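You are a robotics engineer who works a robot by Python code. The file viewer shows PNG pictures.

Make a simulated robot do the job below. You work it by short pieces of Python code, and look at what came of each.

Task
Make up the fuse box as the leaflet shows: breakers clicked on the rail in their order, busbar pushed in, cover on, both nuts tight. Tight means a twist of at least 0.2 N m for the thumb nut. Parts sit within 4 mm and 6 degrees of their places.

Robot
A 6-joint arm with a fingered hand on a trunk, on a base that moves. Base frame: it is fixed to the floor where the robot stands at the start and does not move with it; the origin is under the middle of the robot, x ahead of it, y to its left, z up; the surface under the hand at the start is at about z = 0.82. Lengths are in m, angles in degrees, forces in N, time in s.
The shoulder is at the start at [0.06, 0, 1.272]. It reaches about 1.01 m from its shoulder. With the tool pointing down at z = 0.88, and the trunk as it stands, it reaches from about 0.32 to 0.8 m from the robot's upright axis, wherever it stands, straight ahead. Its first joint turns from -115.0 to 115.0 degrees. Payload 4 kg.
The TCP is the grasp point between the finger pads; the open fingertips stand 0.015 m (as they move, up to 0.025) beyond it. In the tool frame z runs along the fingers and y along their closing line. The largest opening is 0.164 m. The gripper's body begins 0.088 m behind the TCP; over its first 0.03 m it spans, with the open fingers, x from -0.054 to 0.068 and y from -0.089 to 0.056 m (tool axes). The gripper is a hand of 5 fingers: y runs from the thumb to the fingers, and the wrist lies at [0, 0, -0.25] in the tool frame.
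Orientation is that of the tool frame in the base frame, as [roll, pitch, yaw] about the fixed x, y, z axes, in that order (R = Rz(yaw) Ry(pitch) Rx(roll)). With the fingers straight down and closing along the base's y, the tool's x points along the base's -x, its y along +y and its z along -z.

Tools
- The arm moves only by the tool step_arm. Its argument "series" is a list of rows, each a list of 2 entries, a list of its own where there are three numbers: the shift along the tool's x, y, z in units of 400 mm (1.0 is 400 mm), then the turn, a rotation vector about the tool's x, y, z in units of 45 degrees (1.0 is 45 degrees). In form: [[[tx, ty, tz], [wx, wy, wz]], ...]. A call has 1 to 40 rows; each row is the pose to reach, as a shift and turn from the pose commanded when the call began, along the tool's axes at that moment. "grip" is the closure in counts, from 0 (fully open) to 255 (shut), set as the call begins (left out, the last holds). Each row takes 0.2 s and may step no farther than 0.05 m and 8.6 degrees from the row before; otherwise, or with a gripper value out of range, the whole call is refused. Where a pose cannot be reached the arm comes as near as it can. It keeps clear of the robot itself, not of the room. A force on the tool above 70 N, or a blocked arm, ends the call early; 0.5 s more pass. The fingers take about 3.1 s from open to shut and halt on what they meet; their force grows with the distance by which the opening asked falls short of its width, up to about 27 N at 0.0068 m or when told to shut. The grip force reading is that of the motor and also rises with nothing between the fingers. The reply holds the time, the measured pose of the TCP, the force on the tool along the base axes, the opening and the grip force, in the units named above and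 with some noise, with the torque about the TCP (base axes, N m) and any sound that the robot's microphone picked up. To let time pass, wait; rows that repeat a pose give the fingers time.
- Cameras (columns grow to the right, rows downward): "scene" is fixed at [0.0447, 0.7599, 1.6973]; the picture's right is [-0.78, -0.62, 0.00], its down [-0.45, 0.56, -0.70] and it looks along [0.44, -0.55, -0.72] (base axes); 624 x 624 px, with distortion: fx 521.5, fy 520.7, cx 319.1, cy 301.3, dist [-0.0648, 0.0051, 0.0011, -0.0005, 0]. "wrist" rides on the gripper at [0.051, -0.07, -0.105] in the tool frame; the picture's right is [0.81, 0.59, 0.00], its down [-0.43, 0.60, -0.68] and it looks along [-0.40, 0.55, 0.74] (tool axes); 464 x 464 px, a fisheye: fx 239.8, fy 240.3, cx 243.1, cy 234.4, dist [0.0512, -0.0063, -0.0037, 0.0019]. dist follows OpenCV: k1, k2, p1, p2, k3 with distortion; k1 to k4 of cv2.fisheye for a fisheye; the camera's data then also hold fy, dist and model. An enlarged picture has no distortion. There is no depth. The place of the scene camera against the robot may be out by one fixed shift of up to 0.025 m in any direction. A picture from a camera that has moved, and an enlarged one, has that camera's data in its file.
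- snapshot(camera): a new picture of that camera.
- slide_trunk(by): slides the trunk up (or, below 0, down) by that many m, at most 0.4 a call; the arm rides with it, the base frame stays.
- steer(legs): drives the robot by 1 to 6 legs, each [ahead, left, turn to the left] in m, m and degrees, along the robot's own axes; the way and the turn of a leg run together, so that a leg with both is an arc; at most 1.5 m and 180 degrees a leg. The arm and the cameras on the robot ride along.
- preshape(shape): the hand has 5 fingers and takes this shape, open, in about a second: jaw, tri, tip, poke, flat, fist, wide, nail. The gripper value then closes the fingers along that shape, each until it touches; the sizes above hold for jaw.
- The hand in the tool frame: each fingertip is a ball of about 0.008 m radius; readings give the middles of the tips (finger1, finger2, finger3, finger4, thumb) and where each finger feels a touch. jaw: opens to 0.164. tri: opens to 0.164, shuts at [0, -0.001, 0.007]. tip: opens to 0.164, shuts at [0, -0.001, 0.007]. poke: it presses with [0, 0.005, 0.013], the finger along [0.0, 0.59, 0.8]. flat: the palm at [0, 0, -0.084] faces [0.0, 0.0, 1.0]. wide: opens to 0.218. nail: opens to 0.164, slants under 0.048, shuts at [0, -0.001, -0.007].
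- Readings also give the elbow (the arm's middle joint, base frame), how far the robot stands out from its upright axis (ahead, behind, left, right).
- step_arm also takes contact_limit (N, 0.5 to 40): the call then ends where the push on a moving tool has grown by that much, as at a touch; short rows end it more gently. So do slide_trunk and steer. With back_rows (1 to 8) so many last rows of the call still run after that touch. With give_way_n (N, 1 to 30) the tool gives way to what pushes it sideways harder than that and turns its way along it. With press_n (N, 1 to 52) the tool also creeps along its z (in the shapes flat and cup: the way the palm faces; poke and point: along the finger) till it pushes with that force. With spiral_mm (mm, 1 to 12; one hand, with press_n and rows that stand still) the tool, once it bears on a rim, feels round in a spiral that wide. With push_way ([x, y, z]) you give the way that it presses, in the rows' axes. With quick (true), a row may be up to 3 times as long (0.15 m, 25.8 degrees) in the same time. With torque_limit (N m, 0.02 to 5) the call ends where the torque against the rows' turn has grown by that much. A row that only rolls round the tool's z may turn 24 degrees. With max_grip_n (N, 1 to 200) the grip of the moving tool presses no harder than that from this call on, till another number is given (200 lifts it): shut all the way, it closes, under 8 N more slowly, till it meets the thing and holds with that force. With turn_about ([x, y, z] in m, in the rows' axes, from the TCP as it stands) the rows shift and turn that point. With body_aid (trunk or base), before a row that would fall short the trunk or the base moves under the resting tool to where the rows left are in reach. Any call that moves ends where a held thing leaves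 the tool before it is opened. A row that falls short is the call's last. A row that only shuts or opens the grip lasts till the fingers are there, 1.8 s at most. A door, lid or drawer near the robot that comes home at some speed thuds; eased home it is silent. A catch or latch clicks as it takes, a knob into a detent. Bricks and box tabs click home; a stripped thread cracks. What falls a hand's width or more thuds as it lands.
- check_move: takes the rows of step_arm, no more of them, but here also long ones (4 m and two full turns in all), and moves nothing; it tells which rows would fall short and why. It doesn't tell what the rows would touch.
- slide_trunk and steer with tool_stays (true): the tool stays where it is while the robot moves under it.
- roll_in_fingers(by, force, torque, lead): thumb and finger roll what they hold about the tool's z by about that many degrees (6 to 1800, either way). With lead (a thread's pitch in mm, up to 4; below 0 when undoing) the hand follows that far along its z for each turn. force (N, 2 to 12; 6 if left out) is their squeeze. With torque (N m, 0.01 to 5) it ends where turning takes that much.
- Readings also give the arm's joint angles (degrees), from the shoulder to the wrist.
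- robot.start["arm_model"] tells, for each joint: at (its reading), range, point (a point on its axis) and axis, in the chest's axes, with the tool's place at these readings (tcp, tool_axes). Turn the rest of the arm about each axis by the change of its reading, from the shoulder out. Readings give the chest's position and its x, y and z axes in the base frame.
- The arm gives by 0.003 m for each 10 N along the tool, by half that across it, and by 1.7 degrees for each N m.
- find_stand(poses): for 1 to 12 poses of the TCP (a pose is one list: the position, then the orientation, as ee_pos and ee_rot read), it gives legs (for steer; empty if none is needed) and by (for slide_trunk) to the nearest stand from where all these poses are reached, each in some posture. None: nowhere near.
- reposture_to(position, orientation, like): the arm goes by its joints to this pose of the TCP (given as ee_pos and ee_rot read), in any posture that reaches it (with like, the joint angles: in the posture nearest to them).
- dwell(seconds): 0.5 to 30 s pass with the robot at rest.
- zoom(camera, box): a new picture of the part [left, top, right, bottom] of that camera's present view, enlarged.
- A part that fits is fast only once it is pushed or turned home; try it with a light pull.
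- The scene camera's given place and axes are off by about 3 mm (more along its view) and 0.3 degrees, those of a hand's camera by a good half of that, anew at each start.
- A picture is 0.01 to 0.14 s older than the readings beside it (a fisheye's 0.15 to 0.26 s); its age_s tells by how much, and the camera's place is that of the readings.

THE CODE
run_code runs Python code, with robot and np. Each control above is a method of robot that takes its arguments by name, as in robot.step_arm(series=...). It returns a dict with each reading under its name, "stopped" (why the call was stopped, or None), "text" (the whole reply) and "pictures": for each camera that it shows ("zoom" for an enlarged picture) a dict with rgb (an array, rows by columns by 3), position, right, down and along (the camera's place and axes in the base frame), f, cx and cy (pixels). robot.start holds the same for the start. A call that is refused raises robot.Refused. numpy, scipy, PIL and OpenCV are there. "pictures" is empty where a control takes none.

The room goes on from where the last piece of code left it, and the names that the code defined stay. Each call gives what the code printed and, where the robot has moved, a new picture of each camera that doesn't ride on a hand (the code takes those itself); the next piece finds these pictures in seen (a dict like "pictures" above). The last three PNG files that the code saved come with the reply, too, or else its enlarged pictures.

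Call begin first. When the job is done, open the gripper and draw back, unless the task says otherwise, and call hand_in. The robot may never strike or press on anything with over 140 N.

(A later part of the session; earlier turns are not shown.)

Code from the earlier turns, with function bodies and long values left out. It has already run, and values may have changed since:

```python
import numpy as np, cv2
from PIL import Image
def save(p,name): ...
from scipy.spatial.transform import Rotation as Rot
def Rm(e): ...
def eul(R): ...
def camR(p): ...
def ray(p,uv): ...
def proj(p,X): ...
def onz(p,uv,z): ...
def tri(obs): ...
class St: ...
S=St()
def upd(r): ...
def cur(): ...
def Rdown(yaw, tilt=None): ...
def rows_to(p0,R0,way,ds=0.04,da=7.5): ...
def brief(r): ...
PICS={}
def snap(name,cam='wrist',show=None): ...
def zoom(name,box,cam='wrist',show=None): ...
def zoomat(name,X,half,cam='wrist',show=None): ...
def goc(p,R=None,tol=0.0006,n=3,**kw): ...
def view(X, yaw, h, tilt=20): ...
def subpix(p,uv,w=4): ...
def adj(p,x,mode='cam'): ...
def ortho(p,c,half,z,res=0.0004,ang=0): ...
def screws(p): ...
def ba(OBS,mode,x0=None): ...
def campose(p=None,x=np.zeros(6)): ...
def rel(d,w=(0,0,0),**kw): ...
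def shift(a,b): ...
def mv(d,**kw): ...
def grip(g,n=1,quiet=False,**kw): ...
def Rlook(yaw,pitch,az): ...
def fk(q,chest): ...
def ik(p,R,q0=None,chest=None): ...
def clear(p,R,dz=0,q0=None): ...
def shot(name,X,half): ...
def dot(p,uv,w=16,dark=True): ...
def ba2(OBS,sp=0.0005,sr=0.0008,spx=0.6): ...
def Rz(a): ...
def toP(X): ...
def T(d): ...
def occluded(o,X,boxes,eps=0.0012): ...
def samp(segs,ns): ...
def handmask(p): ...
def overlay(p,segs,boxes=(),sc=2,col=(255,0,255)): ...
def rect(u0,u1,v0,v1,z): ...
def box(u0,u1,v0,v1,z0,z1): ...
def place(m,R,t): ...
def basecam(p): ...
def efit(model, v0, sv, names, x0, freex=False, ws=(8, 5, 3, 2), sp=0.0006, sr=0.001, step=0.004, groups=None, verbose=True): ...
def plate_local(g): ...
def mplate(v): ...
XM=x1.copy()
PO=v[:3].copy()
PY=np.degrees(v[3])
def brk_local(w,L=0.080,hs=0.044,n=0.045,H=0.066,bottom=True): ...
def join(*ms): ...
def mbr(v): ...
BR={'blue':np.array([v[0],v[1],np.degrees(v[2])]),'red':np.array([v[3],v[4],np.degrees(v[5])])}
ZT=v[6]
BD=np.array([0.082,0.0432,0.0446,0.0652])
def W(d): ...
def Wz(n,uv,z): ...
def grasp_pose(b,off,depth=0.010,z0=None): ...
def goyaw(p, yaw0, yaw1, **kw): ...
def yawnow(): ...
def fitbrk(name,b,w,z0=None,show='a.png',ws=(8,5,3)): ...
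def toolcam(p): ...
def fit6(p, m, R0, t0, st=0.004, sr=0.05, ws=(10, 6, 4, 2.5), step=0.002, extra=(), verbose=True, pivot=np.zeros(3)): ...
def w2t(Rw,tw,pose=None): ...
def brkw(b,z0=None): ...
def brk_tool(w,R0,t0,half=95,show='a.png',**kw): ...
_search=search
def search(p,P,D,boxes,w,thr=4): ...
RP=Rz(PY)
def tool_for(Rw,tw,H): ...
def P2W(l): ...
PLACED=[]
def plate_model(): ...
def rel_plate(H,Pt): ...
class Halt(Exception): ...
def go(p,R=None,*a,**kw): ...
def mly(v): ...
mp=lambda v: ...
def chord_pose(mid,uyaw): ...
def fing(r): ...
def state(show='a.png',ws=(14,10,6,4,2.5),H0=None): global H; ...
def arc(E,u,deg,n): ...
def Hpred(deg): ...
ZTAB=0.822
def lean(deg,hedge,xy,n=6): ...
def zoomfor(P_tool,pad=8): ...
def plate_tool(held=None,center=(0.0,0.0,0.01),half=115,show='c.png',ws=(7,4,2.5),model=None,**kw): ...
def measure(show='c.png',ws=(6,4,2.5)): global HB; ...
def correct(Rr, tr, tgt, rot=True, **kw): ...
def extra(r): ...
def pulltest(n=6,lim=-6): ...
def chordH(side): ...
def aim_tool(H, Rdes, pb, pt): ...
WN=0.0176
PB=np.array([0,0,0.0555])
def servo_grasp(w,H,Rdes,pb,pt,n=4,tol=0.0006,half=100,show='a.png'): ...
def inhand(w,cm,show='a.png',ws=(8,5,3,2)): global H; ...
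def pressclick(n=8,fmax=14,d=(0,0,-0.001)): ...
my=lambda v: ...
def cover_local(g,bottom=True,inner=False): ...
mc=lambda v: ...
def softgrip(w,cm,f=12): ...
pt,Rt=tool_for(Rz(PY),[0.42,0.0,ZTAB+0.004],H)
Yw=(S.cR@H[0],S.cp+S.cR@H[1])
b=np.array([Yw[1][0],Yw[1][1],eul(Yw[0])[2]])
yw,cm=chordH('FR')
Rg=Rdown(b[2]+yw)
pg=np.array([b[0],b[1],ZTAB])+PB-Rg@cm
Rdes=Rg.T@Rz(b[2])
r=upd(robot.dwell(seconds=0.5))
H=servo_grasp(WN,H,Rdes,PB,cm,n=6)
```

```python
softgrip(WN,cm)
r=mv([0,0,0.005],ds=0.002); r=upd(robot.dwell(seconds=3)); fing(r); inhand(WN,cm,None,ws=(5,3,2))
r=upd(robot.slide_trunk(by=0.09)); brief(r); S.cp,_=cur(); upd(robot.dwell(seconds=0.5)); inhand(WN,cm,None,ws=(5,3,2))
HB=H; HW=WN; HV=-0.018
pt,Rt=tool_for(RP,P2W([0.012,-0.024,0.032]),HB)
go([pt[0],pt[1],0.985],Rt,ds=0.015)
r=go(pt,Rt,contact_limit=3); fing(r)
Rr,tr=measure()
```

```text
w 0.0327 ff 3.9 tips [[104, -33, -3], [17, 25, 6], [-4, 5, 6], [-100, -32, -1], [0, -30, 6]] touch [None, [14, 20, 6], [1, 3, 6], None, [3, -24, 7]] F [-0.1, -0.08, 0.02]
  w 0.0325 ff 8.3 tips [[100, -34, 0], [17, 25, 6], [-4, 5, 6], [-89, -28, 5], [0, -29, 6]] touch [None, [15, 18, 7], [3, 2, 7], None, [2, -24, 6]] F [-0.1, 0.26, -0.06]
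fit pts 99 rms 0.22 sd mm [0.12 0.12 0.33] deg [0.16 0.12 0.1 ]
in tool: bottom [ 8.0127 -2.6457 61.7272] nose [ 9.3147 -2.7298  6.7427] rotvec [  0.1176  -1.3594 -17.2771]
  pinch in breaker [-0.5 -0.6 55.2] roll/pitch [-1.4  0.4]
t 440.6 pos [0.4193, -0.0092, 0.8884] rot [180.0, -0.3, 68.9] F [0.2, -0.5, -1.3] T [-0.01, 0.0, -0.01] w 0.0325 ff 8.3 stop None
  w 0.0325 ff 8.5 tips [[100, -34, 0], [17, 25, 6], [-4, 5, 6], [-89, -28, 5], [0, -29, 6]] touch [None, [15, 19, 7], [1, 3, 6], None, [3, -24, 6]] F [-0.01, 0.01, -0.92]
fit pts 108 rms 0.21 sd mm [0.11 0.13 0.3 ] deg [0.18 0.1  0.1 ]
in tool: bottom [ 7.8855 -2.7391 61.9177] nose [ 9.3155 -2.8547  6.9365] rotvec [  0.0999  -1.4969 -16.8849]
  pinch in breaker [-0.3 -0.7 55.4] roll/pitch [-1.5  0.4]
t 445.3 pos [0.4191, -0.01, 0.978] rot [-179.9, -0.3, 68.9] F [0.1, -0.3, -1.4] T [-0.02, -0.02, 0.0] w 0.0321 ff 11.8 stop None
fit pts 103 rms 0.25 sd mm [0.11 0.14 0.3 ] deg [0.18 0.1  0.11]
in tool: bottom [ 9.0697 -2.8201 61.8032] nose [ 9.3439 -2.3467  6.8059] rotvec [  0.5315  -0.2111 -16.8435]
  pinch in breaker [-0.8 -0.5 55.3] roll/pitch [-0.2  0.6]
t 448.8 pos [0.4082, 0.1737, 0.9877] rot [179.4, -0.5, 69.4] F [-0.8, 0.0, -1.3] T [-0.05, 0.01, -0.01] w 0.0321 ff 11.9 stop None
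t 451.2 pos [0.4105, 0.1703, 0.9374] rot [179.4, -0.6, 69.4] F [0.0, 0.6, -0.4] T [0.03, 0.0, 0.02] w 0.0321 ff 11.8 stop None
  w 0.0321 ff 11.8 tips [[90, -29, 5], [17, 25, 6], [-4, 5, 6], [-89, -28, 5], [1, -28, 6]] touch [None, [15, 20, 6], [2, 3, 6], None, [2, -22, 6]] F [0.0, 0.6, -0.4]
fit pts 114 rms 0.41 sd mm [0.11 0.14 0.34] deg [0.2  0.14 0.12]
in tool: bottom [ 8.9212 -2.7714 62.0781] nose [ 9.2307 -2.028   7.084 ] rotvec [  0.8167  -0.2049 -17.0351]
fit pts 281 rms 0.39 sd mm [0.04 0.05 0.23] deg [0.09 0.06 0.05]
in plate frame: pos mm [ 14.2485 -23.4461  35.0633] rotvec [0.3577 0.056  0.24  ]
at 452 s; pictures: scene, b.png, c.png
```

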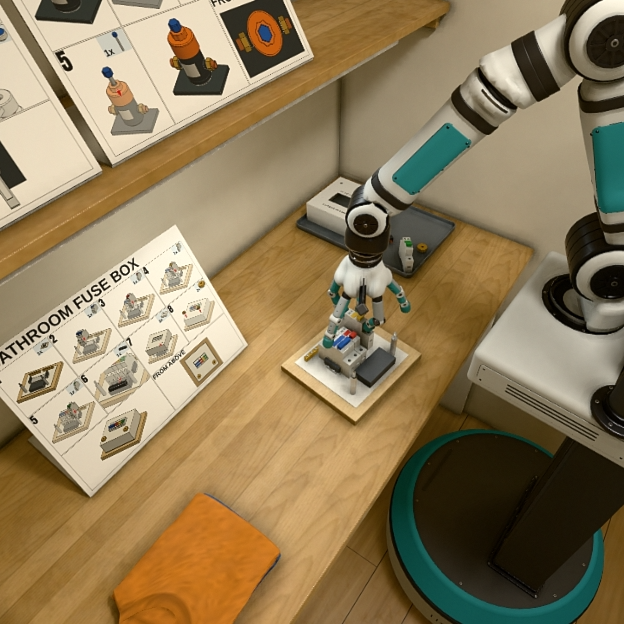

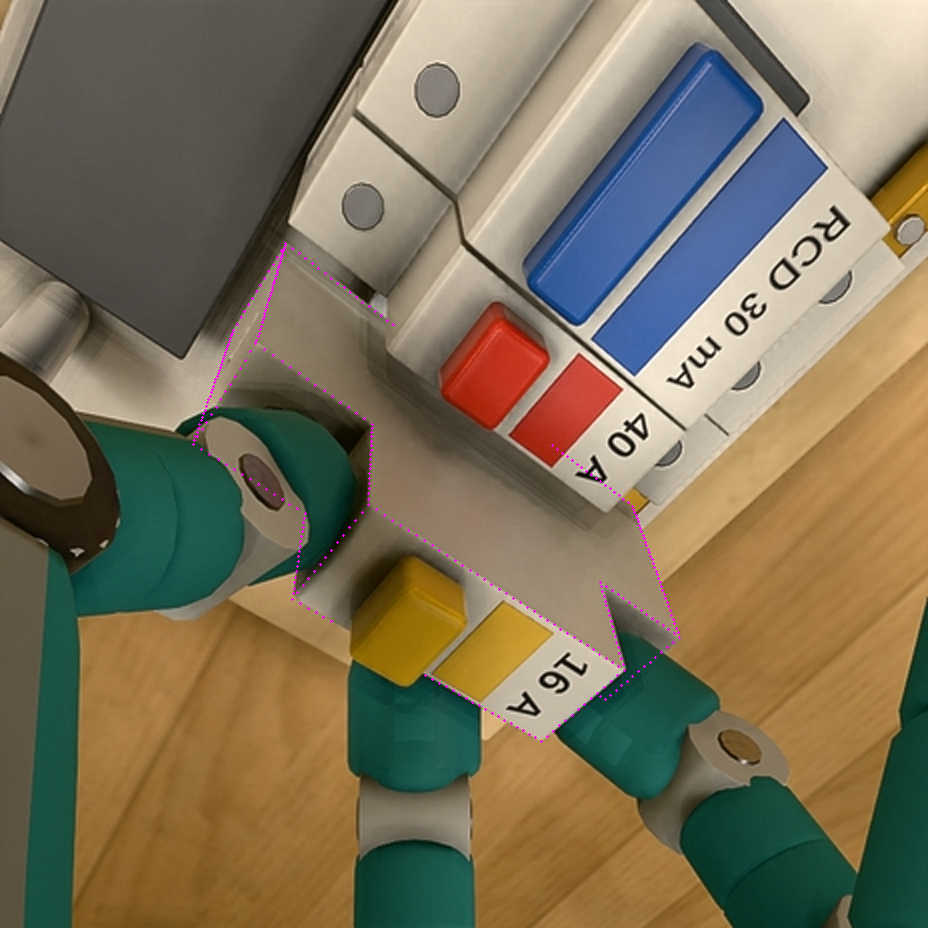

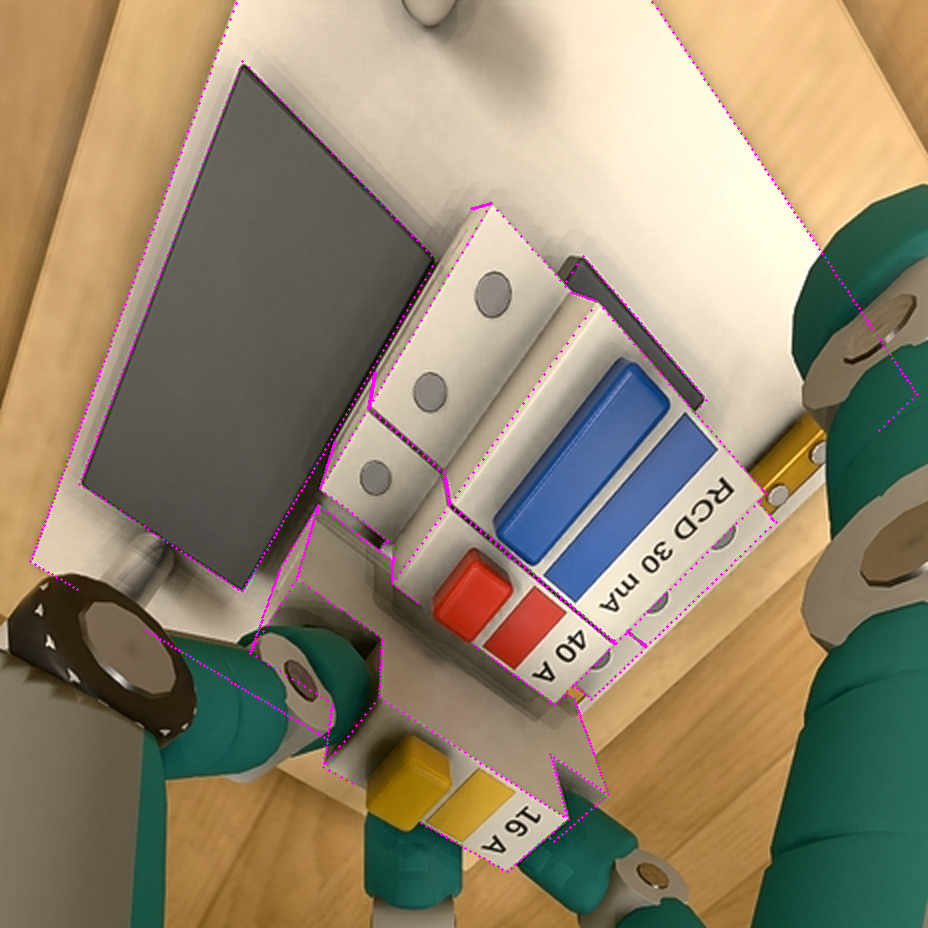

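```python
def measure(show='c.png',ws=(5,3,2)):
    global HB
    upd(robot.dwell(seconds=0.5))
    Pt=plate_tool(place(brk_local(HW,*BD),*HB),show=None,center=(0.012,HV,0.01))
    ex=[(R_,c_,h_+0.001) for R_,c_,h_ in place(plate_model(),*Pt)[1]]
    HB=brk_tool(HW,*HB,half=100,show='b.png' if show else None,ws=ws,sr=0.006,st=0.0005,extra=ex)
    return rel_plate(HB,Pt)
r=correct(Rr,tr,[0.012,-0.0205,0.013],rot=True,contact_limit=3); Rr,tr=measure(None)
for i in range(4):
    r=correct(Rr,tr,[0.012,-0.0184,0.0105],rot=False,contact_limit=3); Rr,tr=measure(None)
    if abs(tr[0]-0.012)<0.0006 and abs(tr[1]+0.0184)<0.0006: break
r=correct(Rr,tr,[0.012,-0.0182,0.0025],rot=False,contact_limit=3,ds=0.002); print(extra(r)); Rr,tr=measure(); fing(S.last)
```

```text
t 453.1 pos [0.4089, 0.1743, 0.9129] rot [179.0, -0.2, 69.3] F [-0.2, 0.4, -0.8] T [0.0, -0.02, 0.05] w 0.0321 ff 11.7 stop None
fit pts 272 rms 0.41 sd mm [0.04 0.04 0.12] deg [0.07 0.05 0.06]
fit pts 66 rms 0.29 sd mm [0.12 0.13 0.31] deg [0.19 0.22 0.16]
in tool: bottom [ 8.9844 -2.8332 62.0238] nose [ 9.341  -2.0311  7.0308] rotvec [  0.8842  -0.2462 -16.8159]
in plate frame: pos mm [ 12.7521 -21.3264  10.5164] rotvec [-0.1474 -0.0168 -0.0115]
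t 454.1 pos [0.4081, 0.1761, 0.914] rot [179.0, -0.2, 69.3] F [-0.3, 0.5, -0.5] T [-0.02, -0.01, -0.01] w 0.0321 ff 12.5 stop None
fit pts 137 rms 0.49 sd mm [0.06 0.07 0.21] deg [0.11 0.07 0.07]
fit pts 69 rms 0.32 sd mm [0.15 0.15 0.36] deg [0.24 0.23 0.16]
in tool: bottom [ 9.237  -2.8509 61.8107] nose [ 9.5171 -1.9229  6.8193] rotvec [  1.0021  -0.1505 -16.5141]
in plate frame: pos mm [  8.9842 -18.4706  10.7181] rotvec [-0.1691  1.1927 -0.8371]
t 455.2 pos [0.4101, 0.1759, 0.9135] rot [179.1, -0.2, 69.3] F [0.0, -0.2, -0.5] T [0.0, 0.01, 0.0] w 0.0321 ff 12.1 stop None
fit pts 146 rms 0.49 sd mm [0.05 0.06 0.2 ] deg [0.1  0.07 0.07]
fit pts 58 rms 0.22 sd mm [0.15 0.14 0.35] deg [0.2  0.23 0.16]
in tool: bottom [ 9.2906 -3.0213 61.837 ] nose [ 9.4725 -2.1524  6.8442] rotvec [  0.9262  -0.0572 -16.5819]
in plate frame: pos mm [ 11.967  -18.3503  10.2666] rotvec [-0.0866  0.9817 -0.7595]
t 456.9 pos [0.4128, 0.1765, 0.9113] rot [179.1, -0.2, 69.3] F [-0.5, 0.7, -0.4] T [-0.01, 0.03, 0.0] w 0.0325 ff 12.5 stop stopped in row 4: the force on the tool changed by as much as was asked; the commanded pose now lies on the row's line, as far along as the tool got
[]
fit pts 241 rms 0.39 sd mm [0.04 0.04 0.13] deg [0.07 0.05 0.06]
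fit pts 43 rms 0.25 sd mm [0.15 0.17 0.32] deg [0.24 0.25 0.17]
in tool: bottom [ 9.2129 -3.0689 61.7147] nose [ 9.3232 -2.2626  6.7207] rotvec [  0.8507   0.0081 -16.6713]
in plate frame: pos mm [ 15.8957 -18.1823   7.8601] rotvec [ 0.1185 -0.0835 -0.119 ]
  w 0.0325 ff 11.8 tips [[90, -29, 5], [16, 25, 6], [-4, 5, 6], [-89, -28, 5], [1, -28, 6]] touch [None, [16, 20, 6], [2, 4, 6], None, [2, -23, 6]] F [-0.18, -0.37, 0.41]
at 457 s; pictures: scene, b.png
```

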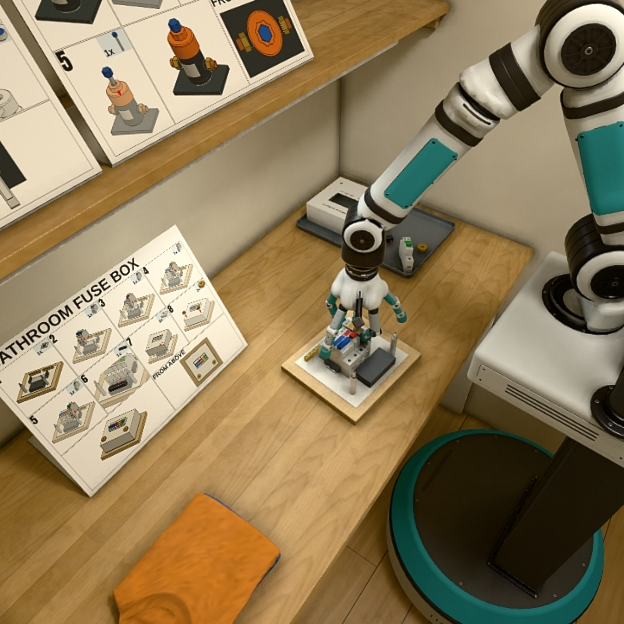

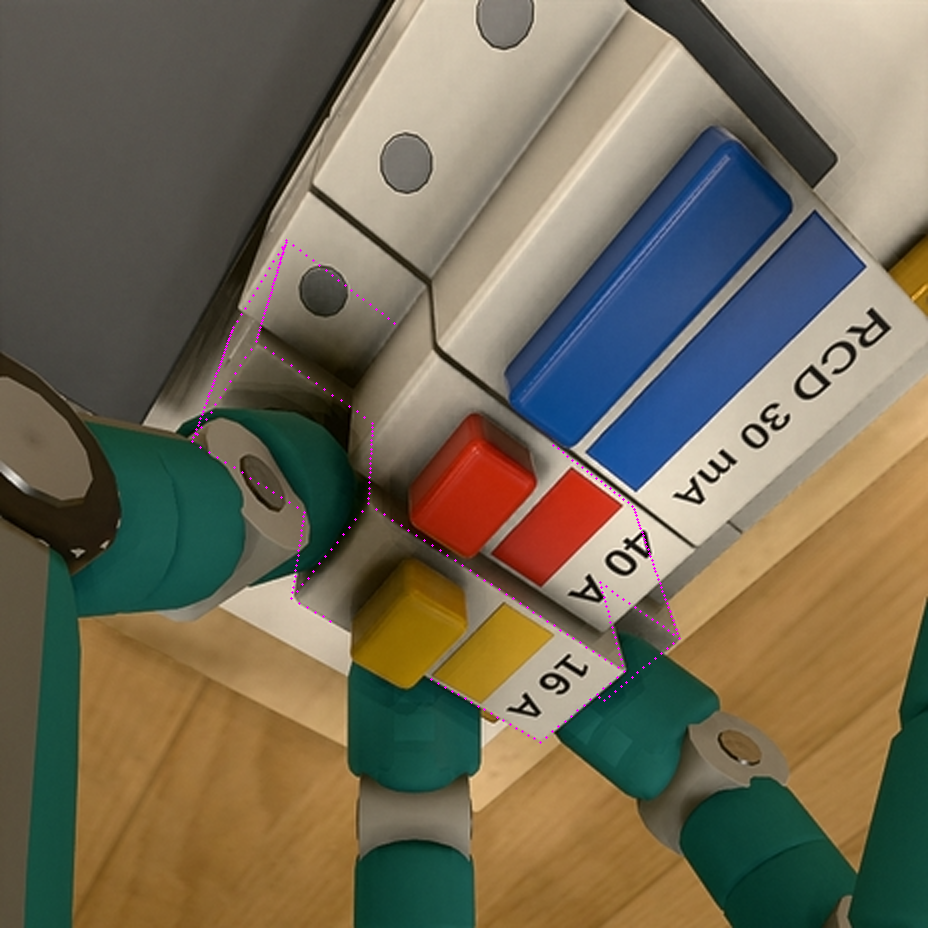

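```python
def score(p,m,R,t,extra=(),step=0.003):
    ns=[max(3,int(np.linalg.norm(b-a)/step)) for a,b in m[0]]; Pl,Dl=samp(m[0],ns); P=Pl@R.T+t
    ok,tg,nn=_search(p,P,Dl@R.T,place(m,R,t)[1]+list(extra),2.5); e=((proj(p,P)-tg)*nn).sum(1)
    return int((ok&(np.abs(e)<1.0)).sum())
def fit6m(p,m,R0,t0,spread=0.002,**kw):
    best=None; kw['verbose']=False
    for d in [(0,0,0),(1,0,0),(-1,0,0),(0,1,0),(0,-1,0)]:
        R,t=fit6(p,m,R0,t0+spread*np.array(d),**kw); s=score(p,m,R,t,kw.get('extra',()))
        if best is None or s>best[0]: best=(s,R,t)
    print('inliers',best[0]); return best[1:]
def plate_tool(held=None,center=(0.0,0.0,0.01),half=115,show='c.png',ws=(7,4,2.5),model=None,**kw):
    pm,Rmm=cur(); Rt,tt=w2t(RP,PO,((S.cp+pm)/2,S.cR)); c=proj(toolcam(PICS['w1']),tt+Rt@np.array(center))[0]; c=np.clip(c,[half,half+20],464-half)
    p=toolcam(zoom('gp',[c[0]-half,c[1]-half,c[0]+half,c[1]+half])); m=model or plate_model()
    ex=[] if held is None else [(R_,c_,h_+0.001) for R_,c_,h_ in held[1]]
    R,t=fit6m(p,m,Rt,tt,st=0.002,sr=0.004,ws=ws,extra=ex,step=0.003,pivot=np.array(center),**kw)
    if show:
        mm=place(m,R,t); mm=join(mm,held) if held else mm
        Image.fromarray(overlay(p,*mm)).save(show)
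    return R,t
mv([0,0,0.003]); Rr,tr=measure(None)
for i in range(4):
    r=correct(Rr,tr,[0.012,-0.0184,0.0100],rot=False,contact_limit=3); Rr,tr=measure()
    if abs(tr[0]-0.012)<0.0007 and abs(tr[1]+0.0184)<0.0007: break
```

```text
t 458.0 pos [0.4116, 0.1771, 0.9143] rot [179.0, -0.2, 69.3] F [-0.3, -0.7, -1.2] T [0.0, 0.01, 0.02] w 0.0325 ff 12.5 stop None
inliers 257
fit pts 55 rms 0.25 sd mm [0.14 0.15 0.35] deg [0.23 0.23 0.16]
in tool: bottom [ 9.3426 -2.918  61.7578] nose [ 9.4036 -2.2253  6.7622] rotvec [  0.7257   0.0417 -16.6499]
in plate frame: pos mm [ 14.5995 -18.2563  10.0145] rotvec [ 0.1354 -0.2166 -0.1822]
t 459.2 pos [0.4072, 0.1772, 0.9137] rot [179.0, -0.2, 69.3] F [-0.7, -0.1, -1.0] T [-0.02, -0.01, 0.0] w 0.0325 ff 12.1 stop None
inliers 255
fit pts 61 rms 0.23 sd mm [0.13 0.14 0.31] deg [0.23 0.22 0.15]
in tool: bottom [ 9.3342 -2.8412 61.6712] nose [ 9.4574 -2.1806  6.6753] rotvec [  0.702   -0.0279 -16.5821]
in plate frame: pos mm [ 11.8745 -18.2802  10.3808] rotvec [ 0.0618 -0.2466 -0.249 ]
at 460 s; pictures: scene, b.png
```

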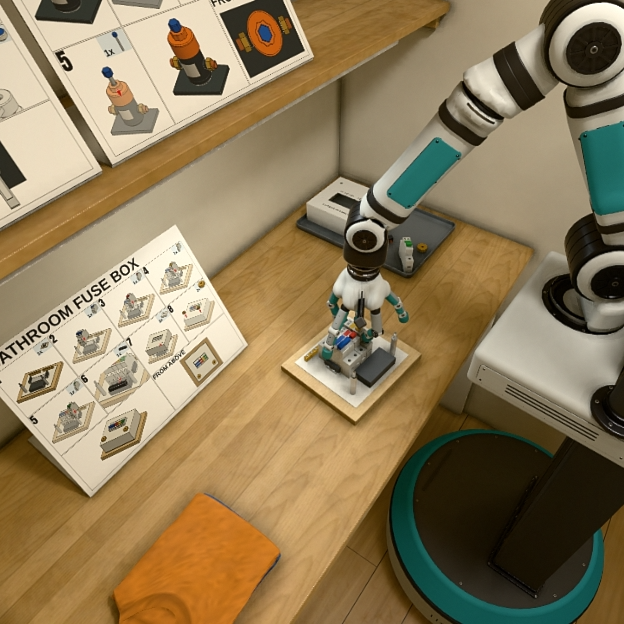

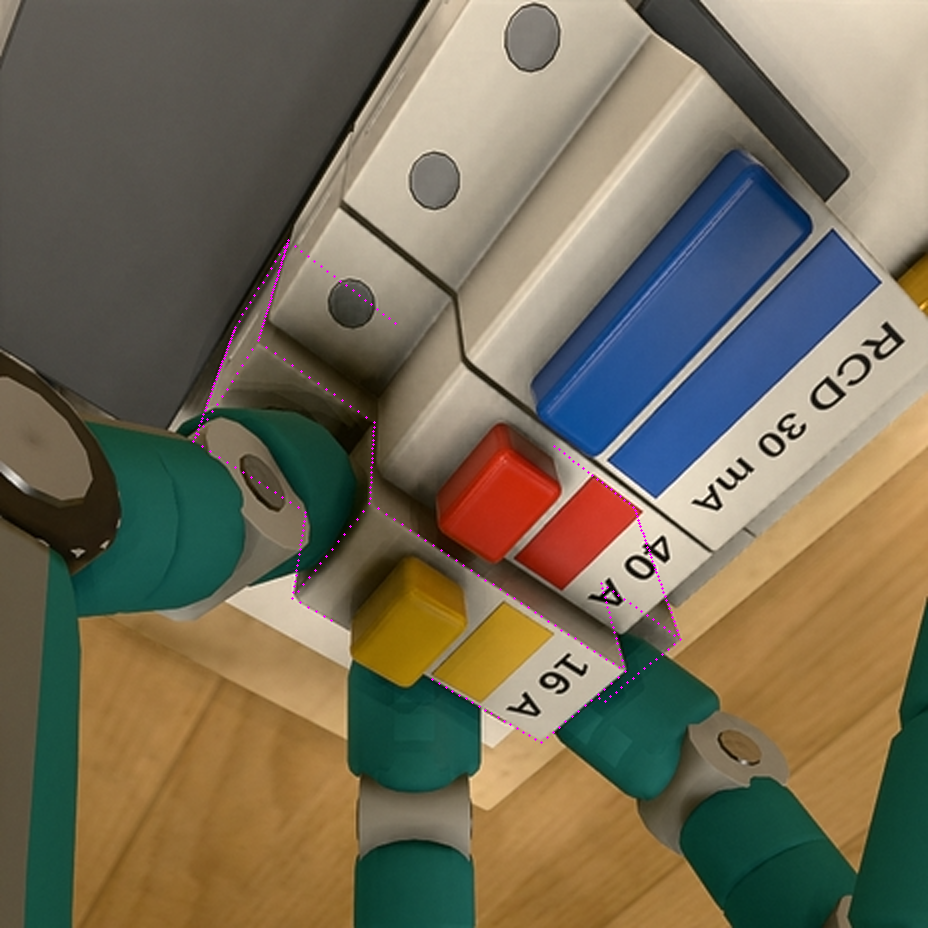

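```python
r=correct(Rr,tr,[0.012,-0.0181,0.003],rot=False,contact_limit=3,ds=0.002); print(extra(r)); Rr,tr=measure(None)
if tr[2]<0.005:
    ok=pressclick(); Rr,tr=measure(); fing(S.last)
```

```text
t 460.8 pos [0.4059, 0.1778, 0.906] rot [179.0, -0.2, 69.3] F [0.3, -0.5, 0.2] T [-0.02, -0.02, -0.01] w 0.0325 ff 11.5 stop None
[]
inliers 256
fit pts 26 rms 0.28 sd mm [0.2  0.17 0.37] deg [0.25 0.32 0.23]
in tool: bottom [ 9.2404 -2.8376 61.6798] nose [ 9.3925 -2.094   6.685 ] rotvec [  0.7922  -0.0447 -16.6558]
in plate frame: pos mm [ 11.7284 -17.9087   2.4433] rotvec [ 0.0765 -0.1895 -0.151 ]
0 [0.4059, 0.1779, 0.906] [0.14, -1.53, -0.14] None []
1 [0.406, 0.1779, 0.9058] [-0.08, -1.68, 2.13] None []
2 [0.4063, 0.1778, 0.9056] [0.84, -3.13, 4.3] None ['heard: snap']
inliers 235
fit pts 22 rms 0.29 sd mm [0.23 0.19 0.35] deg [0.26 0.31 0.28]
in tool: bottom [ 9.0473 -2.743  61.3751] nose [ 9.2098 -1.8573  6.3825] rotvec [  0.9409  -0.0341 -16.6454]
in plate frame: pos mm [ 12.1494 -18.2467   2.1723] rotvec [ 0.143  -0.0286 -0.1711]
  w 0.0324 ff 11.9 tips [[89, -29, 5], [16, 25, 6], [-4, 5, 6], [-89, -28, 5], [0, -27, 5]] touch [None, [15, 20, 6], [2, 3, 6], None, [2, -24, 6]] F [0.42, -3.45, 4.82]
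at 464 s; pictures: scene, b.png
```

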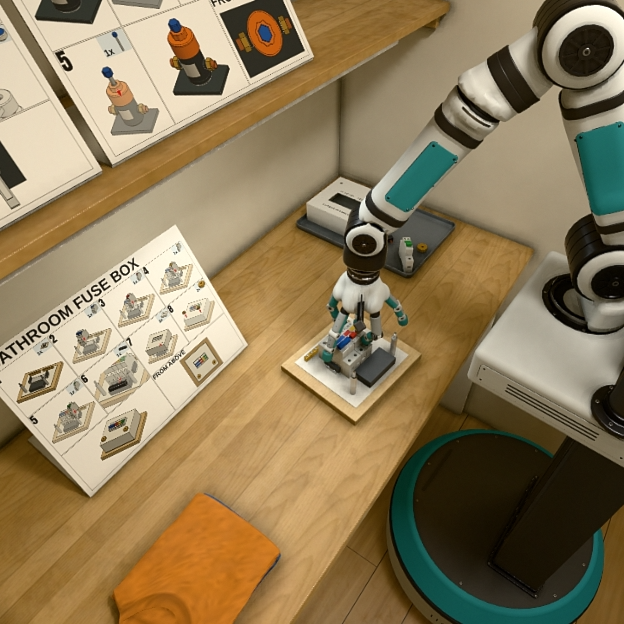

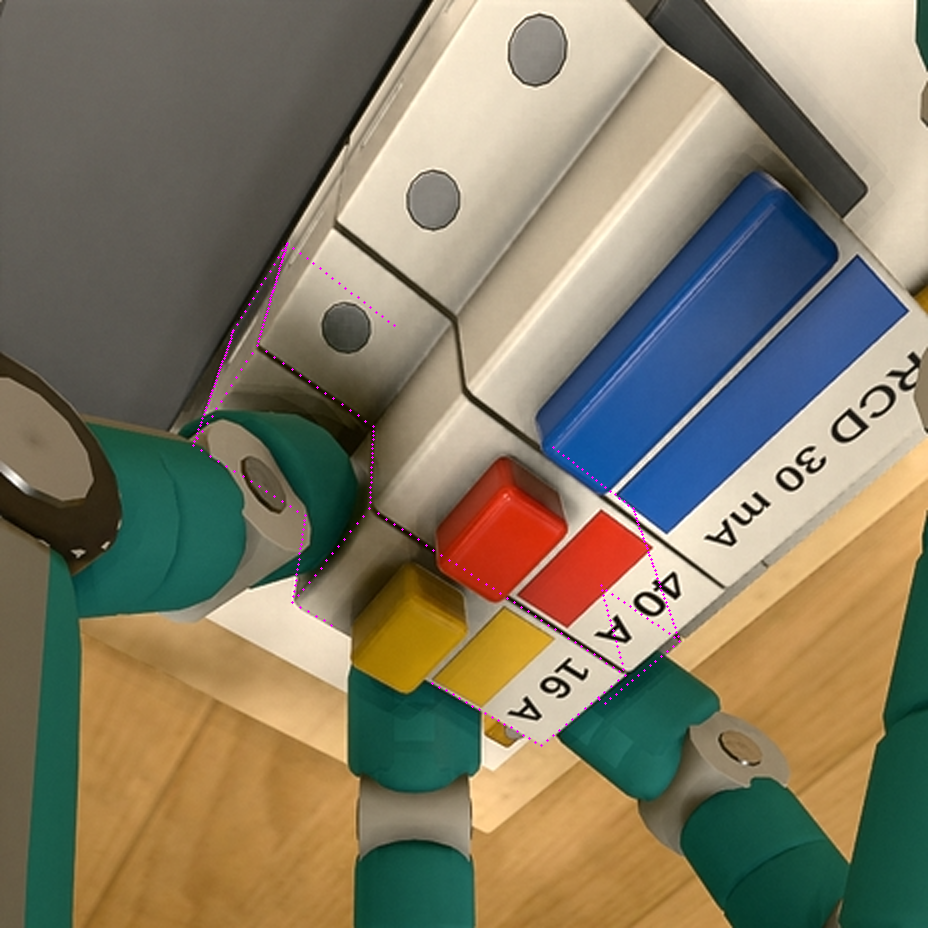

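```python
up=pulltest(7,-3.5); mv([0,0,-0.001],quiet=True)
r=grip(160,2,max_grip_n=200); print(extra(r))
mv([0,0,0.08],ds=0.02)
PLACED.append((WN,np.eye(3),np.array([0.012,-0.018,0.0027])))
Pt=plate_tool(center=(0.01,0,0.02),half=80)
b=np.array([0.4816,-0.1327,-46.8]); yw,cm=chordH('FR')
go([0.47,-0.12,0.97],Rdown(b[2]+yw),ds=0.03,grip=163); upd(robot.dwell(seconds=0.5)); shot('g0',[b[0],b[1],0.86],70); shot('n0',[0.55,-0.19,0.83],90)
u=Rz(b[2])[:,0]; Rg=Rot.from_rotvec(u*np.radians(18)).as_matrix()@Rdown(b[2]+yw); pg=np.array([b[0],b[1],ZT])+PB-Rg@cm
go(pg+[0,0,0.045],Rg); upd(robot.dwell(seconds=0.5)); shot('g1',[b[0],b[1],0.86],80)
v,_,Q,sd=efit(my,[b[0],b[1],np.radians(b[2]),ZT],[.005,.005,.05,.002],['g0','g1'],XM,ws=(12,8,5,3),step=0.002); print(v,np.degrees(v[2]))
Image.fromarray(np.hstack([overlay(Q[n],*my(v),sc=1) for n in ['g0','g1']])).save('a.png')
```

```text
pull 0 [0.13, -3.0, 3.08] None []
pull 1 [1.17, -1.05, 0.26] None []
pull 2 [1.41, -4.16, 0.03] None []
pull 3 [1.45, -2.44, -2.15] None []
pull 4 [1.56, -1.47, -7.24] None []
t 470.0 pos [0.4081, 0.1789, 0.9077] rot [179.1, -0.1, 69.3] F [-0.2, -0.1, -0.9] T [0.01, 0.0, -0.01] w 0.0614 ff 0.1 stop None
[]
t 471.2 pos [0.408, 0.1785, 0.9892] rot [179.0, -0.2, 69.4] F [0.2, 0.2, -0.3] T [0.01, 0.0, 0.03] w 0.0609 ff 0.1 stop None
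inliers 355
t 474.0 pos [0.4679, -0.1197, 0.9692] rot [-180.0, -0.2, 26.0] F [0.9, -0.5, 0.6] T [0.0, -0.02, 0.01] w 0.0584 ff 0.0 stop None
t 475.7 pos [0.4741, -0.1401, 0.93] rot [-174.6, -17.3, 24.9] F [0.7, -0.2, 0.3] T [-0.02, -0.02, 0.01] w 0.0584 ff 0.0 stop None
pts 282 rms 0.32
[ 0.4813 -0.132  -0.8299  0.8263] -47.549722960618524
at 476 s; pictures: scene, c.png, a.png
```

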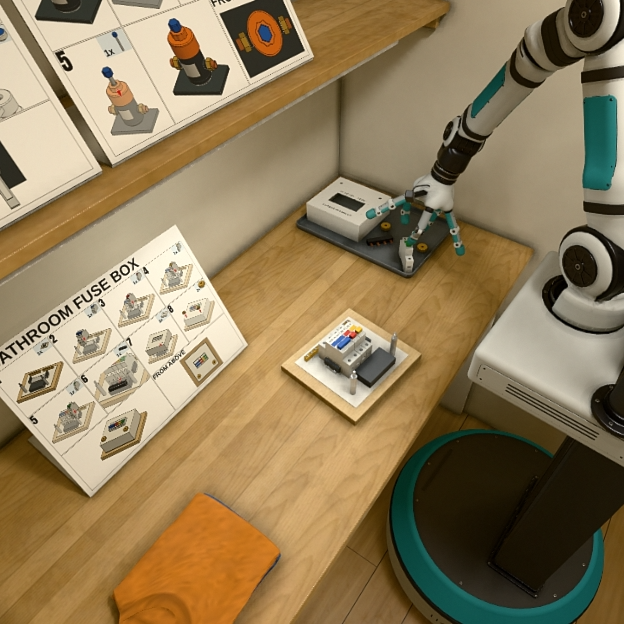

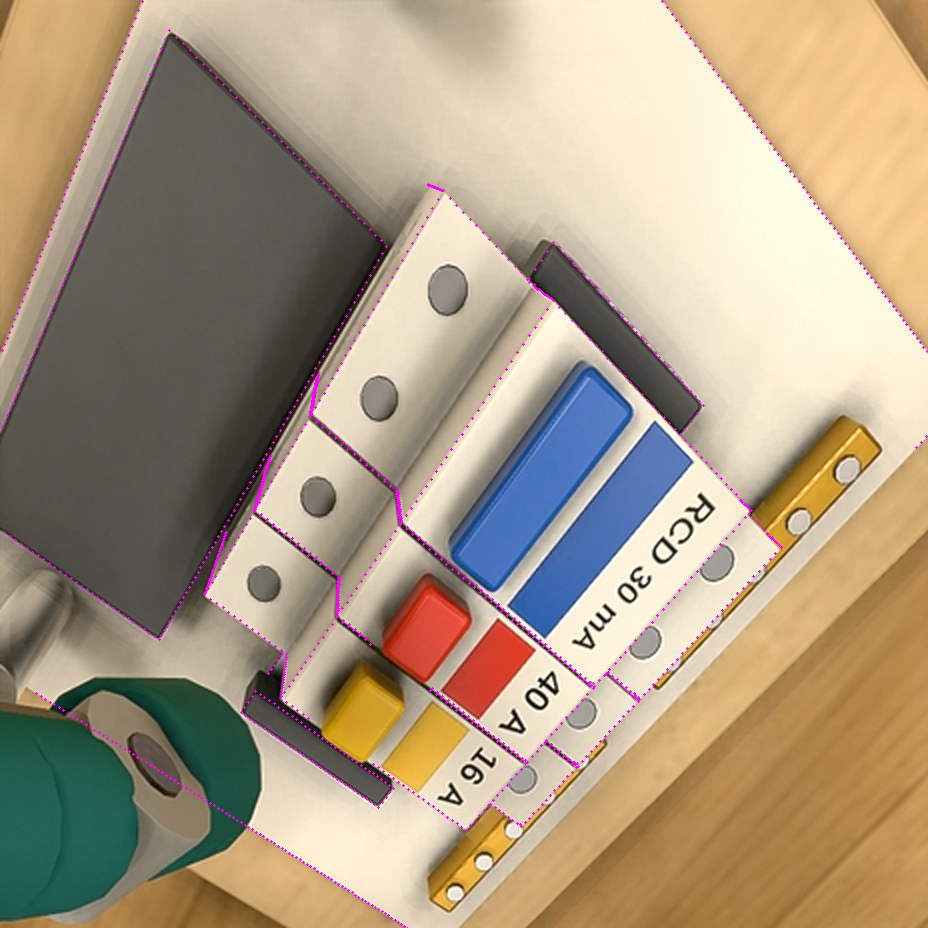

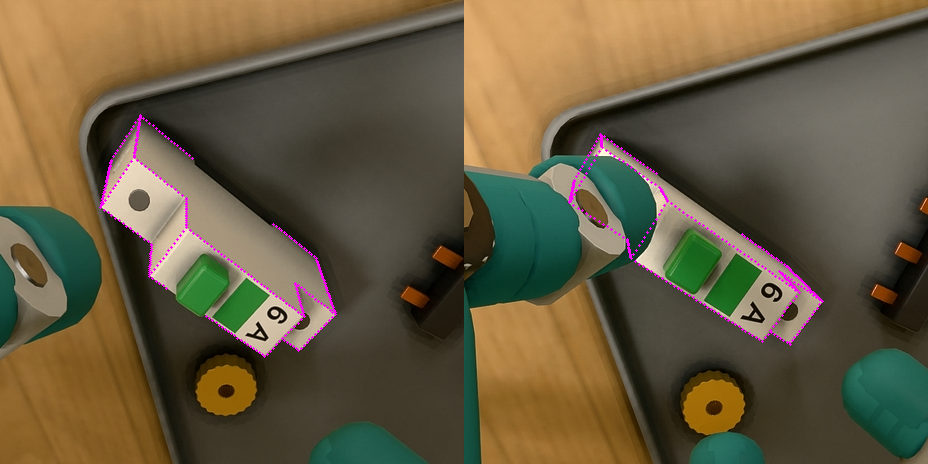

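```python
b=np.array([v[0],v[1],np.degrees(v[2])]); BR['green']=b; ZG=v[3]
u=Rz(b[2])[:,0]; Rg=Rot.from_rotvec(u*np.radians(18)).as_matrix()@Rdown(b[2]+yw); Rdes=Rg.T@Rz(b[2])
H=brk_tool(WN,*w2t(*brkw(b,ZG)),half=100,show=None,sr=0.004)
H=servo_grasp(WN,H,Rdes,PB+[0,0,0.001],cm,n=7,show=None); e=(aim_tool(H,Rdes,PB+[0,0,0.001],cm)[0]-S.cp); print(e*1000)
assert np.linalg.norm(e[:2])<0.0012
softgrip(WN,cm)
r=mv([0,0,0.005],ds=0.002); r=upd(robot.dwell(seconds=4)); fing(r); inhand(WN,cm,ws=(5,3,2))
```

```text
fit pts 106 rms 0.26 sd mm [0.16 0.22 0.41] deg [0.18 0.1  0.13]
in tool: bottom [-22.8916   7.2814 103.8239] nose [-6.7595  2.2055 51.4886] rotvec [ -2.8298 -17.7478 -16.6756]
err mm [ -0.908   -1.2235 -46.2974]
fit pts 92 rms 0.21 sd mm [0.15 0.17 0.36] deg [0.18 0.09 0.11]
in tool: bottom [-6.4605  2.8206 60.8522] nose [ 9.6787 -2.1995  8.5137] rotvec [ -2.6796 -17.7647 -17.2598]
err mm [ 1.7344  0.1336 -0.1697]
fit pts 81 rms 0.24 sd mm [0.14 0.19 0.35] deg [0.17 0.11 0.13]
in tool: bottom [-7.1698  2.3146 59.8015] nose [ 9.0005 -2.6456  7.4668] rotvec [ -2.6046 -17.7895 -17.3046]
err mm [0.719  0.0401 0.6664]
fit pts 99 rms 0.3 sd mm [0.14 0.15 0.33] deg [0.15 0.1  0.12]
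in tool: bottom [-8.0201  1.818  59.6629] nose [ 8.0678 -3.1175  7.3005] rotvec [ -2.5404 -17.706  -17.637 ]
err mm [-0.2951  0.0188  0.5923]
[-0.2951  0.0188  0.5923]
  w 0.0342 ff 3.6 tips [[100, -33, -1], [18, 24, 8], [-3, 4, 6], [-100, -33, 0], [0, -30, 7]] touch [None, [16, 18, 7], [3, 2, 7], None, [2, -24, 6]] F [-0.1, 0.07, 0.2]
  w 0.0329 ff 8.2 tips [[89, -29, 6], [18, 24, 8], [-2, 4, 5], [-88, -29, 5], [-1, -28, 6]] touch [None, [16, 18, 7], [3, 2, 7], None, [1, -24, 6]] F [-0.39, 0.1, -0.08]
fit pts 82 rms 0.26 sd mm [0.23 0.29 0.59] deg [0.28 0.11 0.12]
in tool: bottom [-6.5047  1.6298 60.179 ] nose [ 9.9145 -3.6834  7.9566] rotvec [ -2.4898 -18.2125 -20.1199]
  pinch in breaker [ 0.2 -1.9 55.9] roll/pitch [-0.3 -0.2]
t 491.4 pos [0.4737, -0.1409, 0.8907] rot [-174.6, -17.1, 23.9] F [0.2, 0.0, -1.6] T [-0.03, 0.01, 0.01] w 0.0333 ff 8.0 stop None
  w 0.0329 ff 9.0 tips [[89, -29, 6], [18, 24, 8], [-3, 4, 5], [-88, -29, 5], [-1, -28, 6]] touch [None, [16, 19, 7], [3, 2, 7], None, [3, -25, 6]] F [0.2, 0.0, -0.99]
fit pts 99 rms 0.3 sd mm [0.21 0.25 0.56] deg [0.23 0.1  0.11]
in tool: bottom [-6.2405  1.2963 60.4596] nose [ 9.7257 -3.4552  8.043 ] rotvec [ -2.0516 -17.5993 -19.6903]
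  pinch in breaker [ 0.  -1.6 56.1] roll/pitch [0.4 0.2]
at 495 s; pictures: scene, a.png
```

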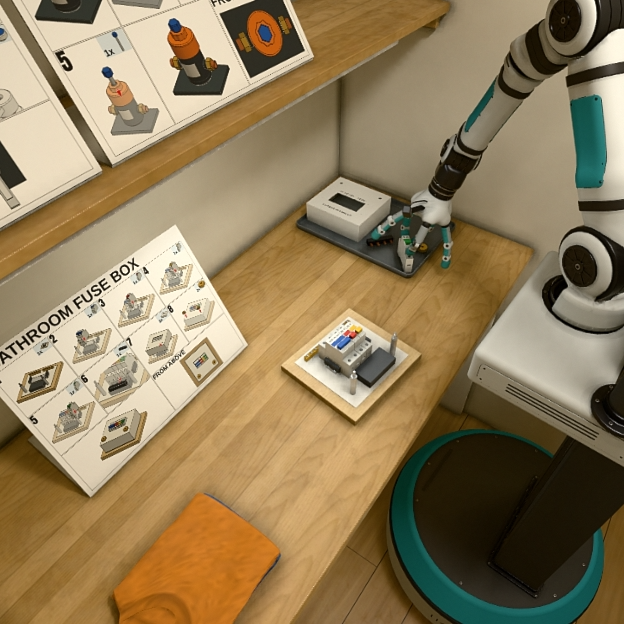

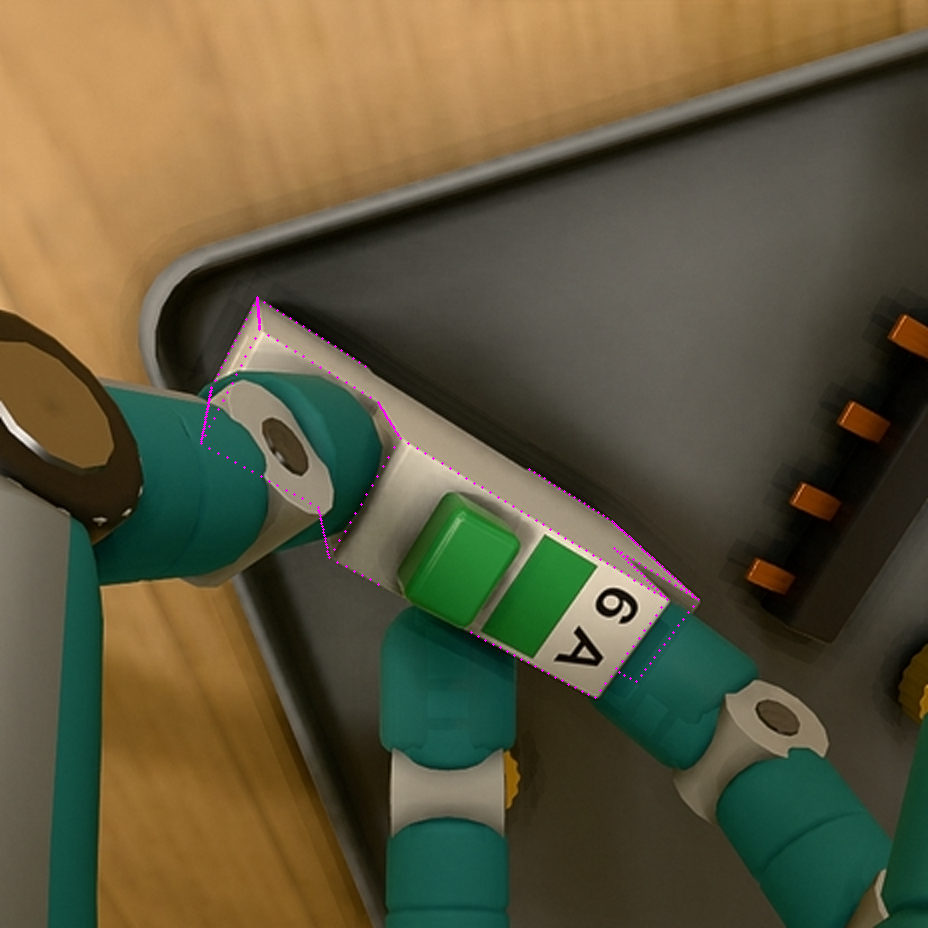

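```python
HB=H; HV=-0.036
r=mv([0,0,0.03],ds=0.008,contact_limit=3)
pt,Rt=tool_for(RP,P2W([0.012,-0.041,0.035]),HB); print(clear(pt,Rt))
p1,R1=tool_for(RP,P2W([0.012,-0.2,0.04]),HB)
go(p1,R1,ds=0.012,da=4); upd(robot.dwell(seconds=0.5)); inhand(WN,cm,None,ws=(5,3,2)); HB=H
pt,Rt=tool_for(RP,P2W([0.012,-0.042,0.035]),HB)
go(pt-RP@[0,0.03,0],Rt,ds=0.012); r=go(pt,Rt,contact_limit=3); fing(r)
Rr,tr=measure(); Pt=plate_tool(place(brk_local(HW,*BD),*HB),center=(0.012,HV,0.01))
```

```text
t 497.0 pos [0.4745, -0.1385, 0.9194] rot [-174.6, -17.1, 23.8] F [0.1, 0.0, -0.7] T [0.0, 0.02, 0.02] w 0.0327 ff 12.2 stop None
{'q': array([-13.,  11.,   0., 138.,  35.,  29.,   6.]), 'err': np.float64(0.0), 'shelf': 0.187, 'elbow': array([0.164, 0.022, 1.502])}
t 500.4 pos [0.3942, -0.006, 0.9403] rot [-174.8, -17.0, 65.4] F [0.0, 0.0, -0.9] T [0.0, 0.01, 0.01] w 0.0321 ff 11.9 stop None
fit pts 74 rms 0.17 sd mm [0.21 0.2  0.53] deg [0.22 0.11 0.1 ]
in tool: bottom [-5.3003  1.2266 61.4418] nose [ 9.8962 -3.1009  8.7603] rotvec [ -1.7607 -16.6852 -19.6026]
  pinch in breaker [-0.4 -1.8 56.8] roll/pitch [1.  0.1]
t 504.2 pos [0.4032, 0.119, 0.9375] rot [-175.4, -16.2, 66.0] F [-0.1, 0.0, -1.8] T [0.01, 0.01, 0.0] w 0.0321 ff 12.0 stop None
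t 505.8 pos [0.4063, 0.1517, 0.9382] rot [-175.4, -16.1, 66.0] F [0.0, 0.4, -0.9] T [-0.04, -0.01, -0.02] w 0.0321 ff 11.9 stop None
  w 0.0321 ff 11.9 tips [[89, -29, 6], [17, 24, 7], [-2, 3, 6], [-88, -29, 5], [-1, -28, 6]] touch [None, [16, 20, 7], [3, 2, 8], None, [2, -24, 6]] F [0.0, 0.4, -0.9]
inliers 348
fit pts 82 rms 0.21 sd mm [0.14 0.16 0.37] deg [0.17 0.09 0.1 ]
in tool: bottom [-5.248   1.1452 61.5179] nose [ 9.8402 -3.1519  8.8028] rotvec [ -1.7451 -16.5635 -19.6267]
in plate frame: pos mm [ 12.2438 -40.2261  36.4058] rotvec [-0.0347 -0.0826 -0.3563]
inliers 354
at 506 s; pictures: scene, b.png, c.png
```

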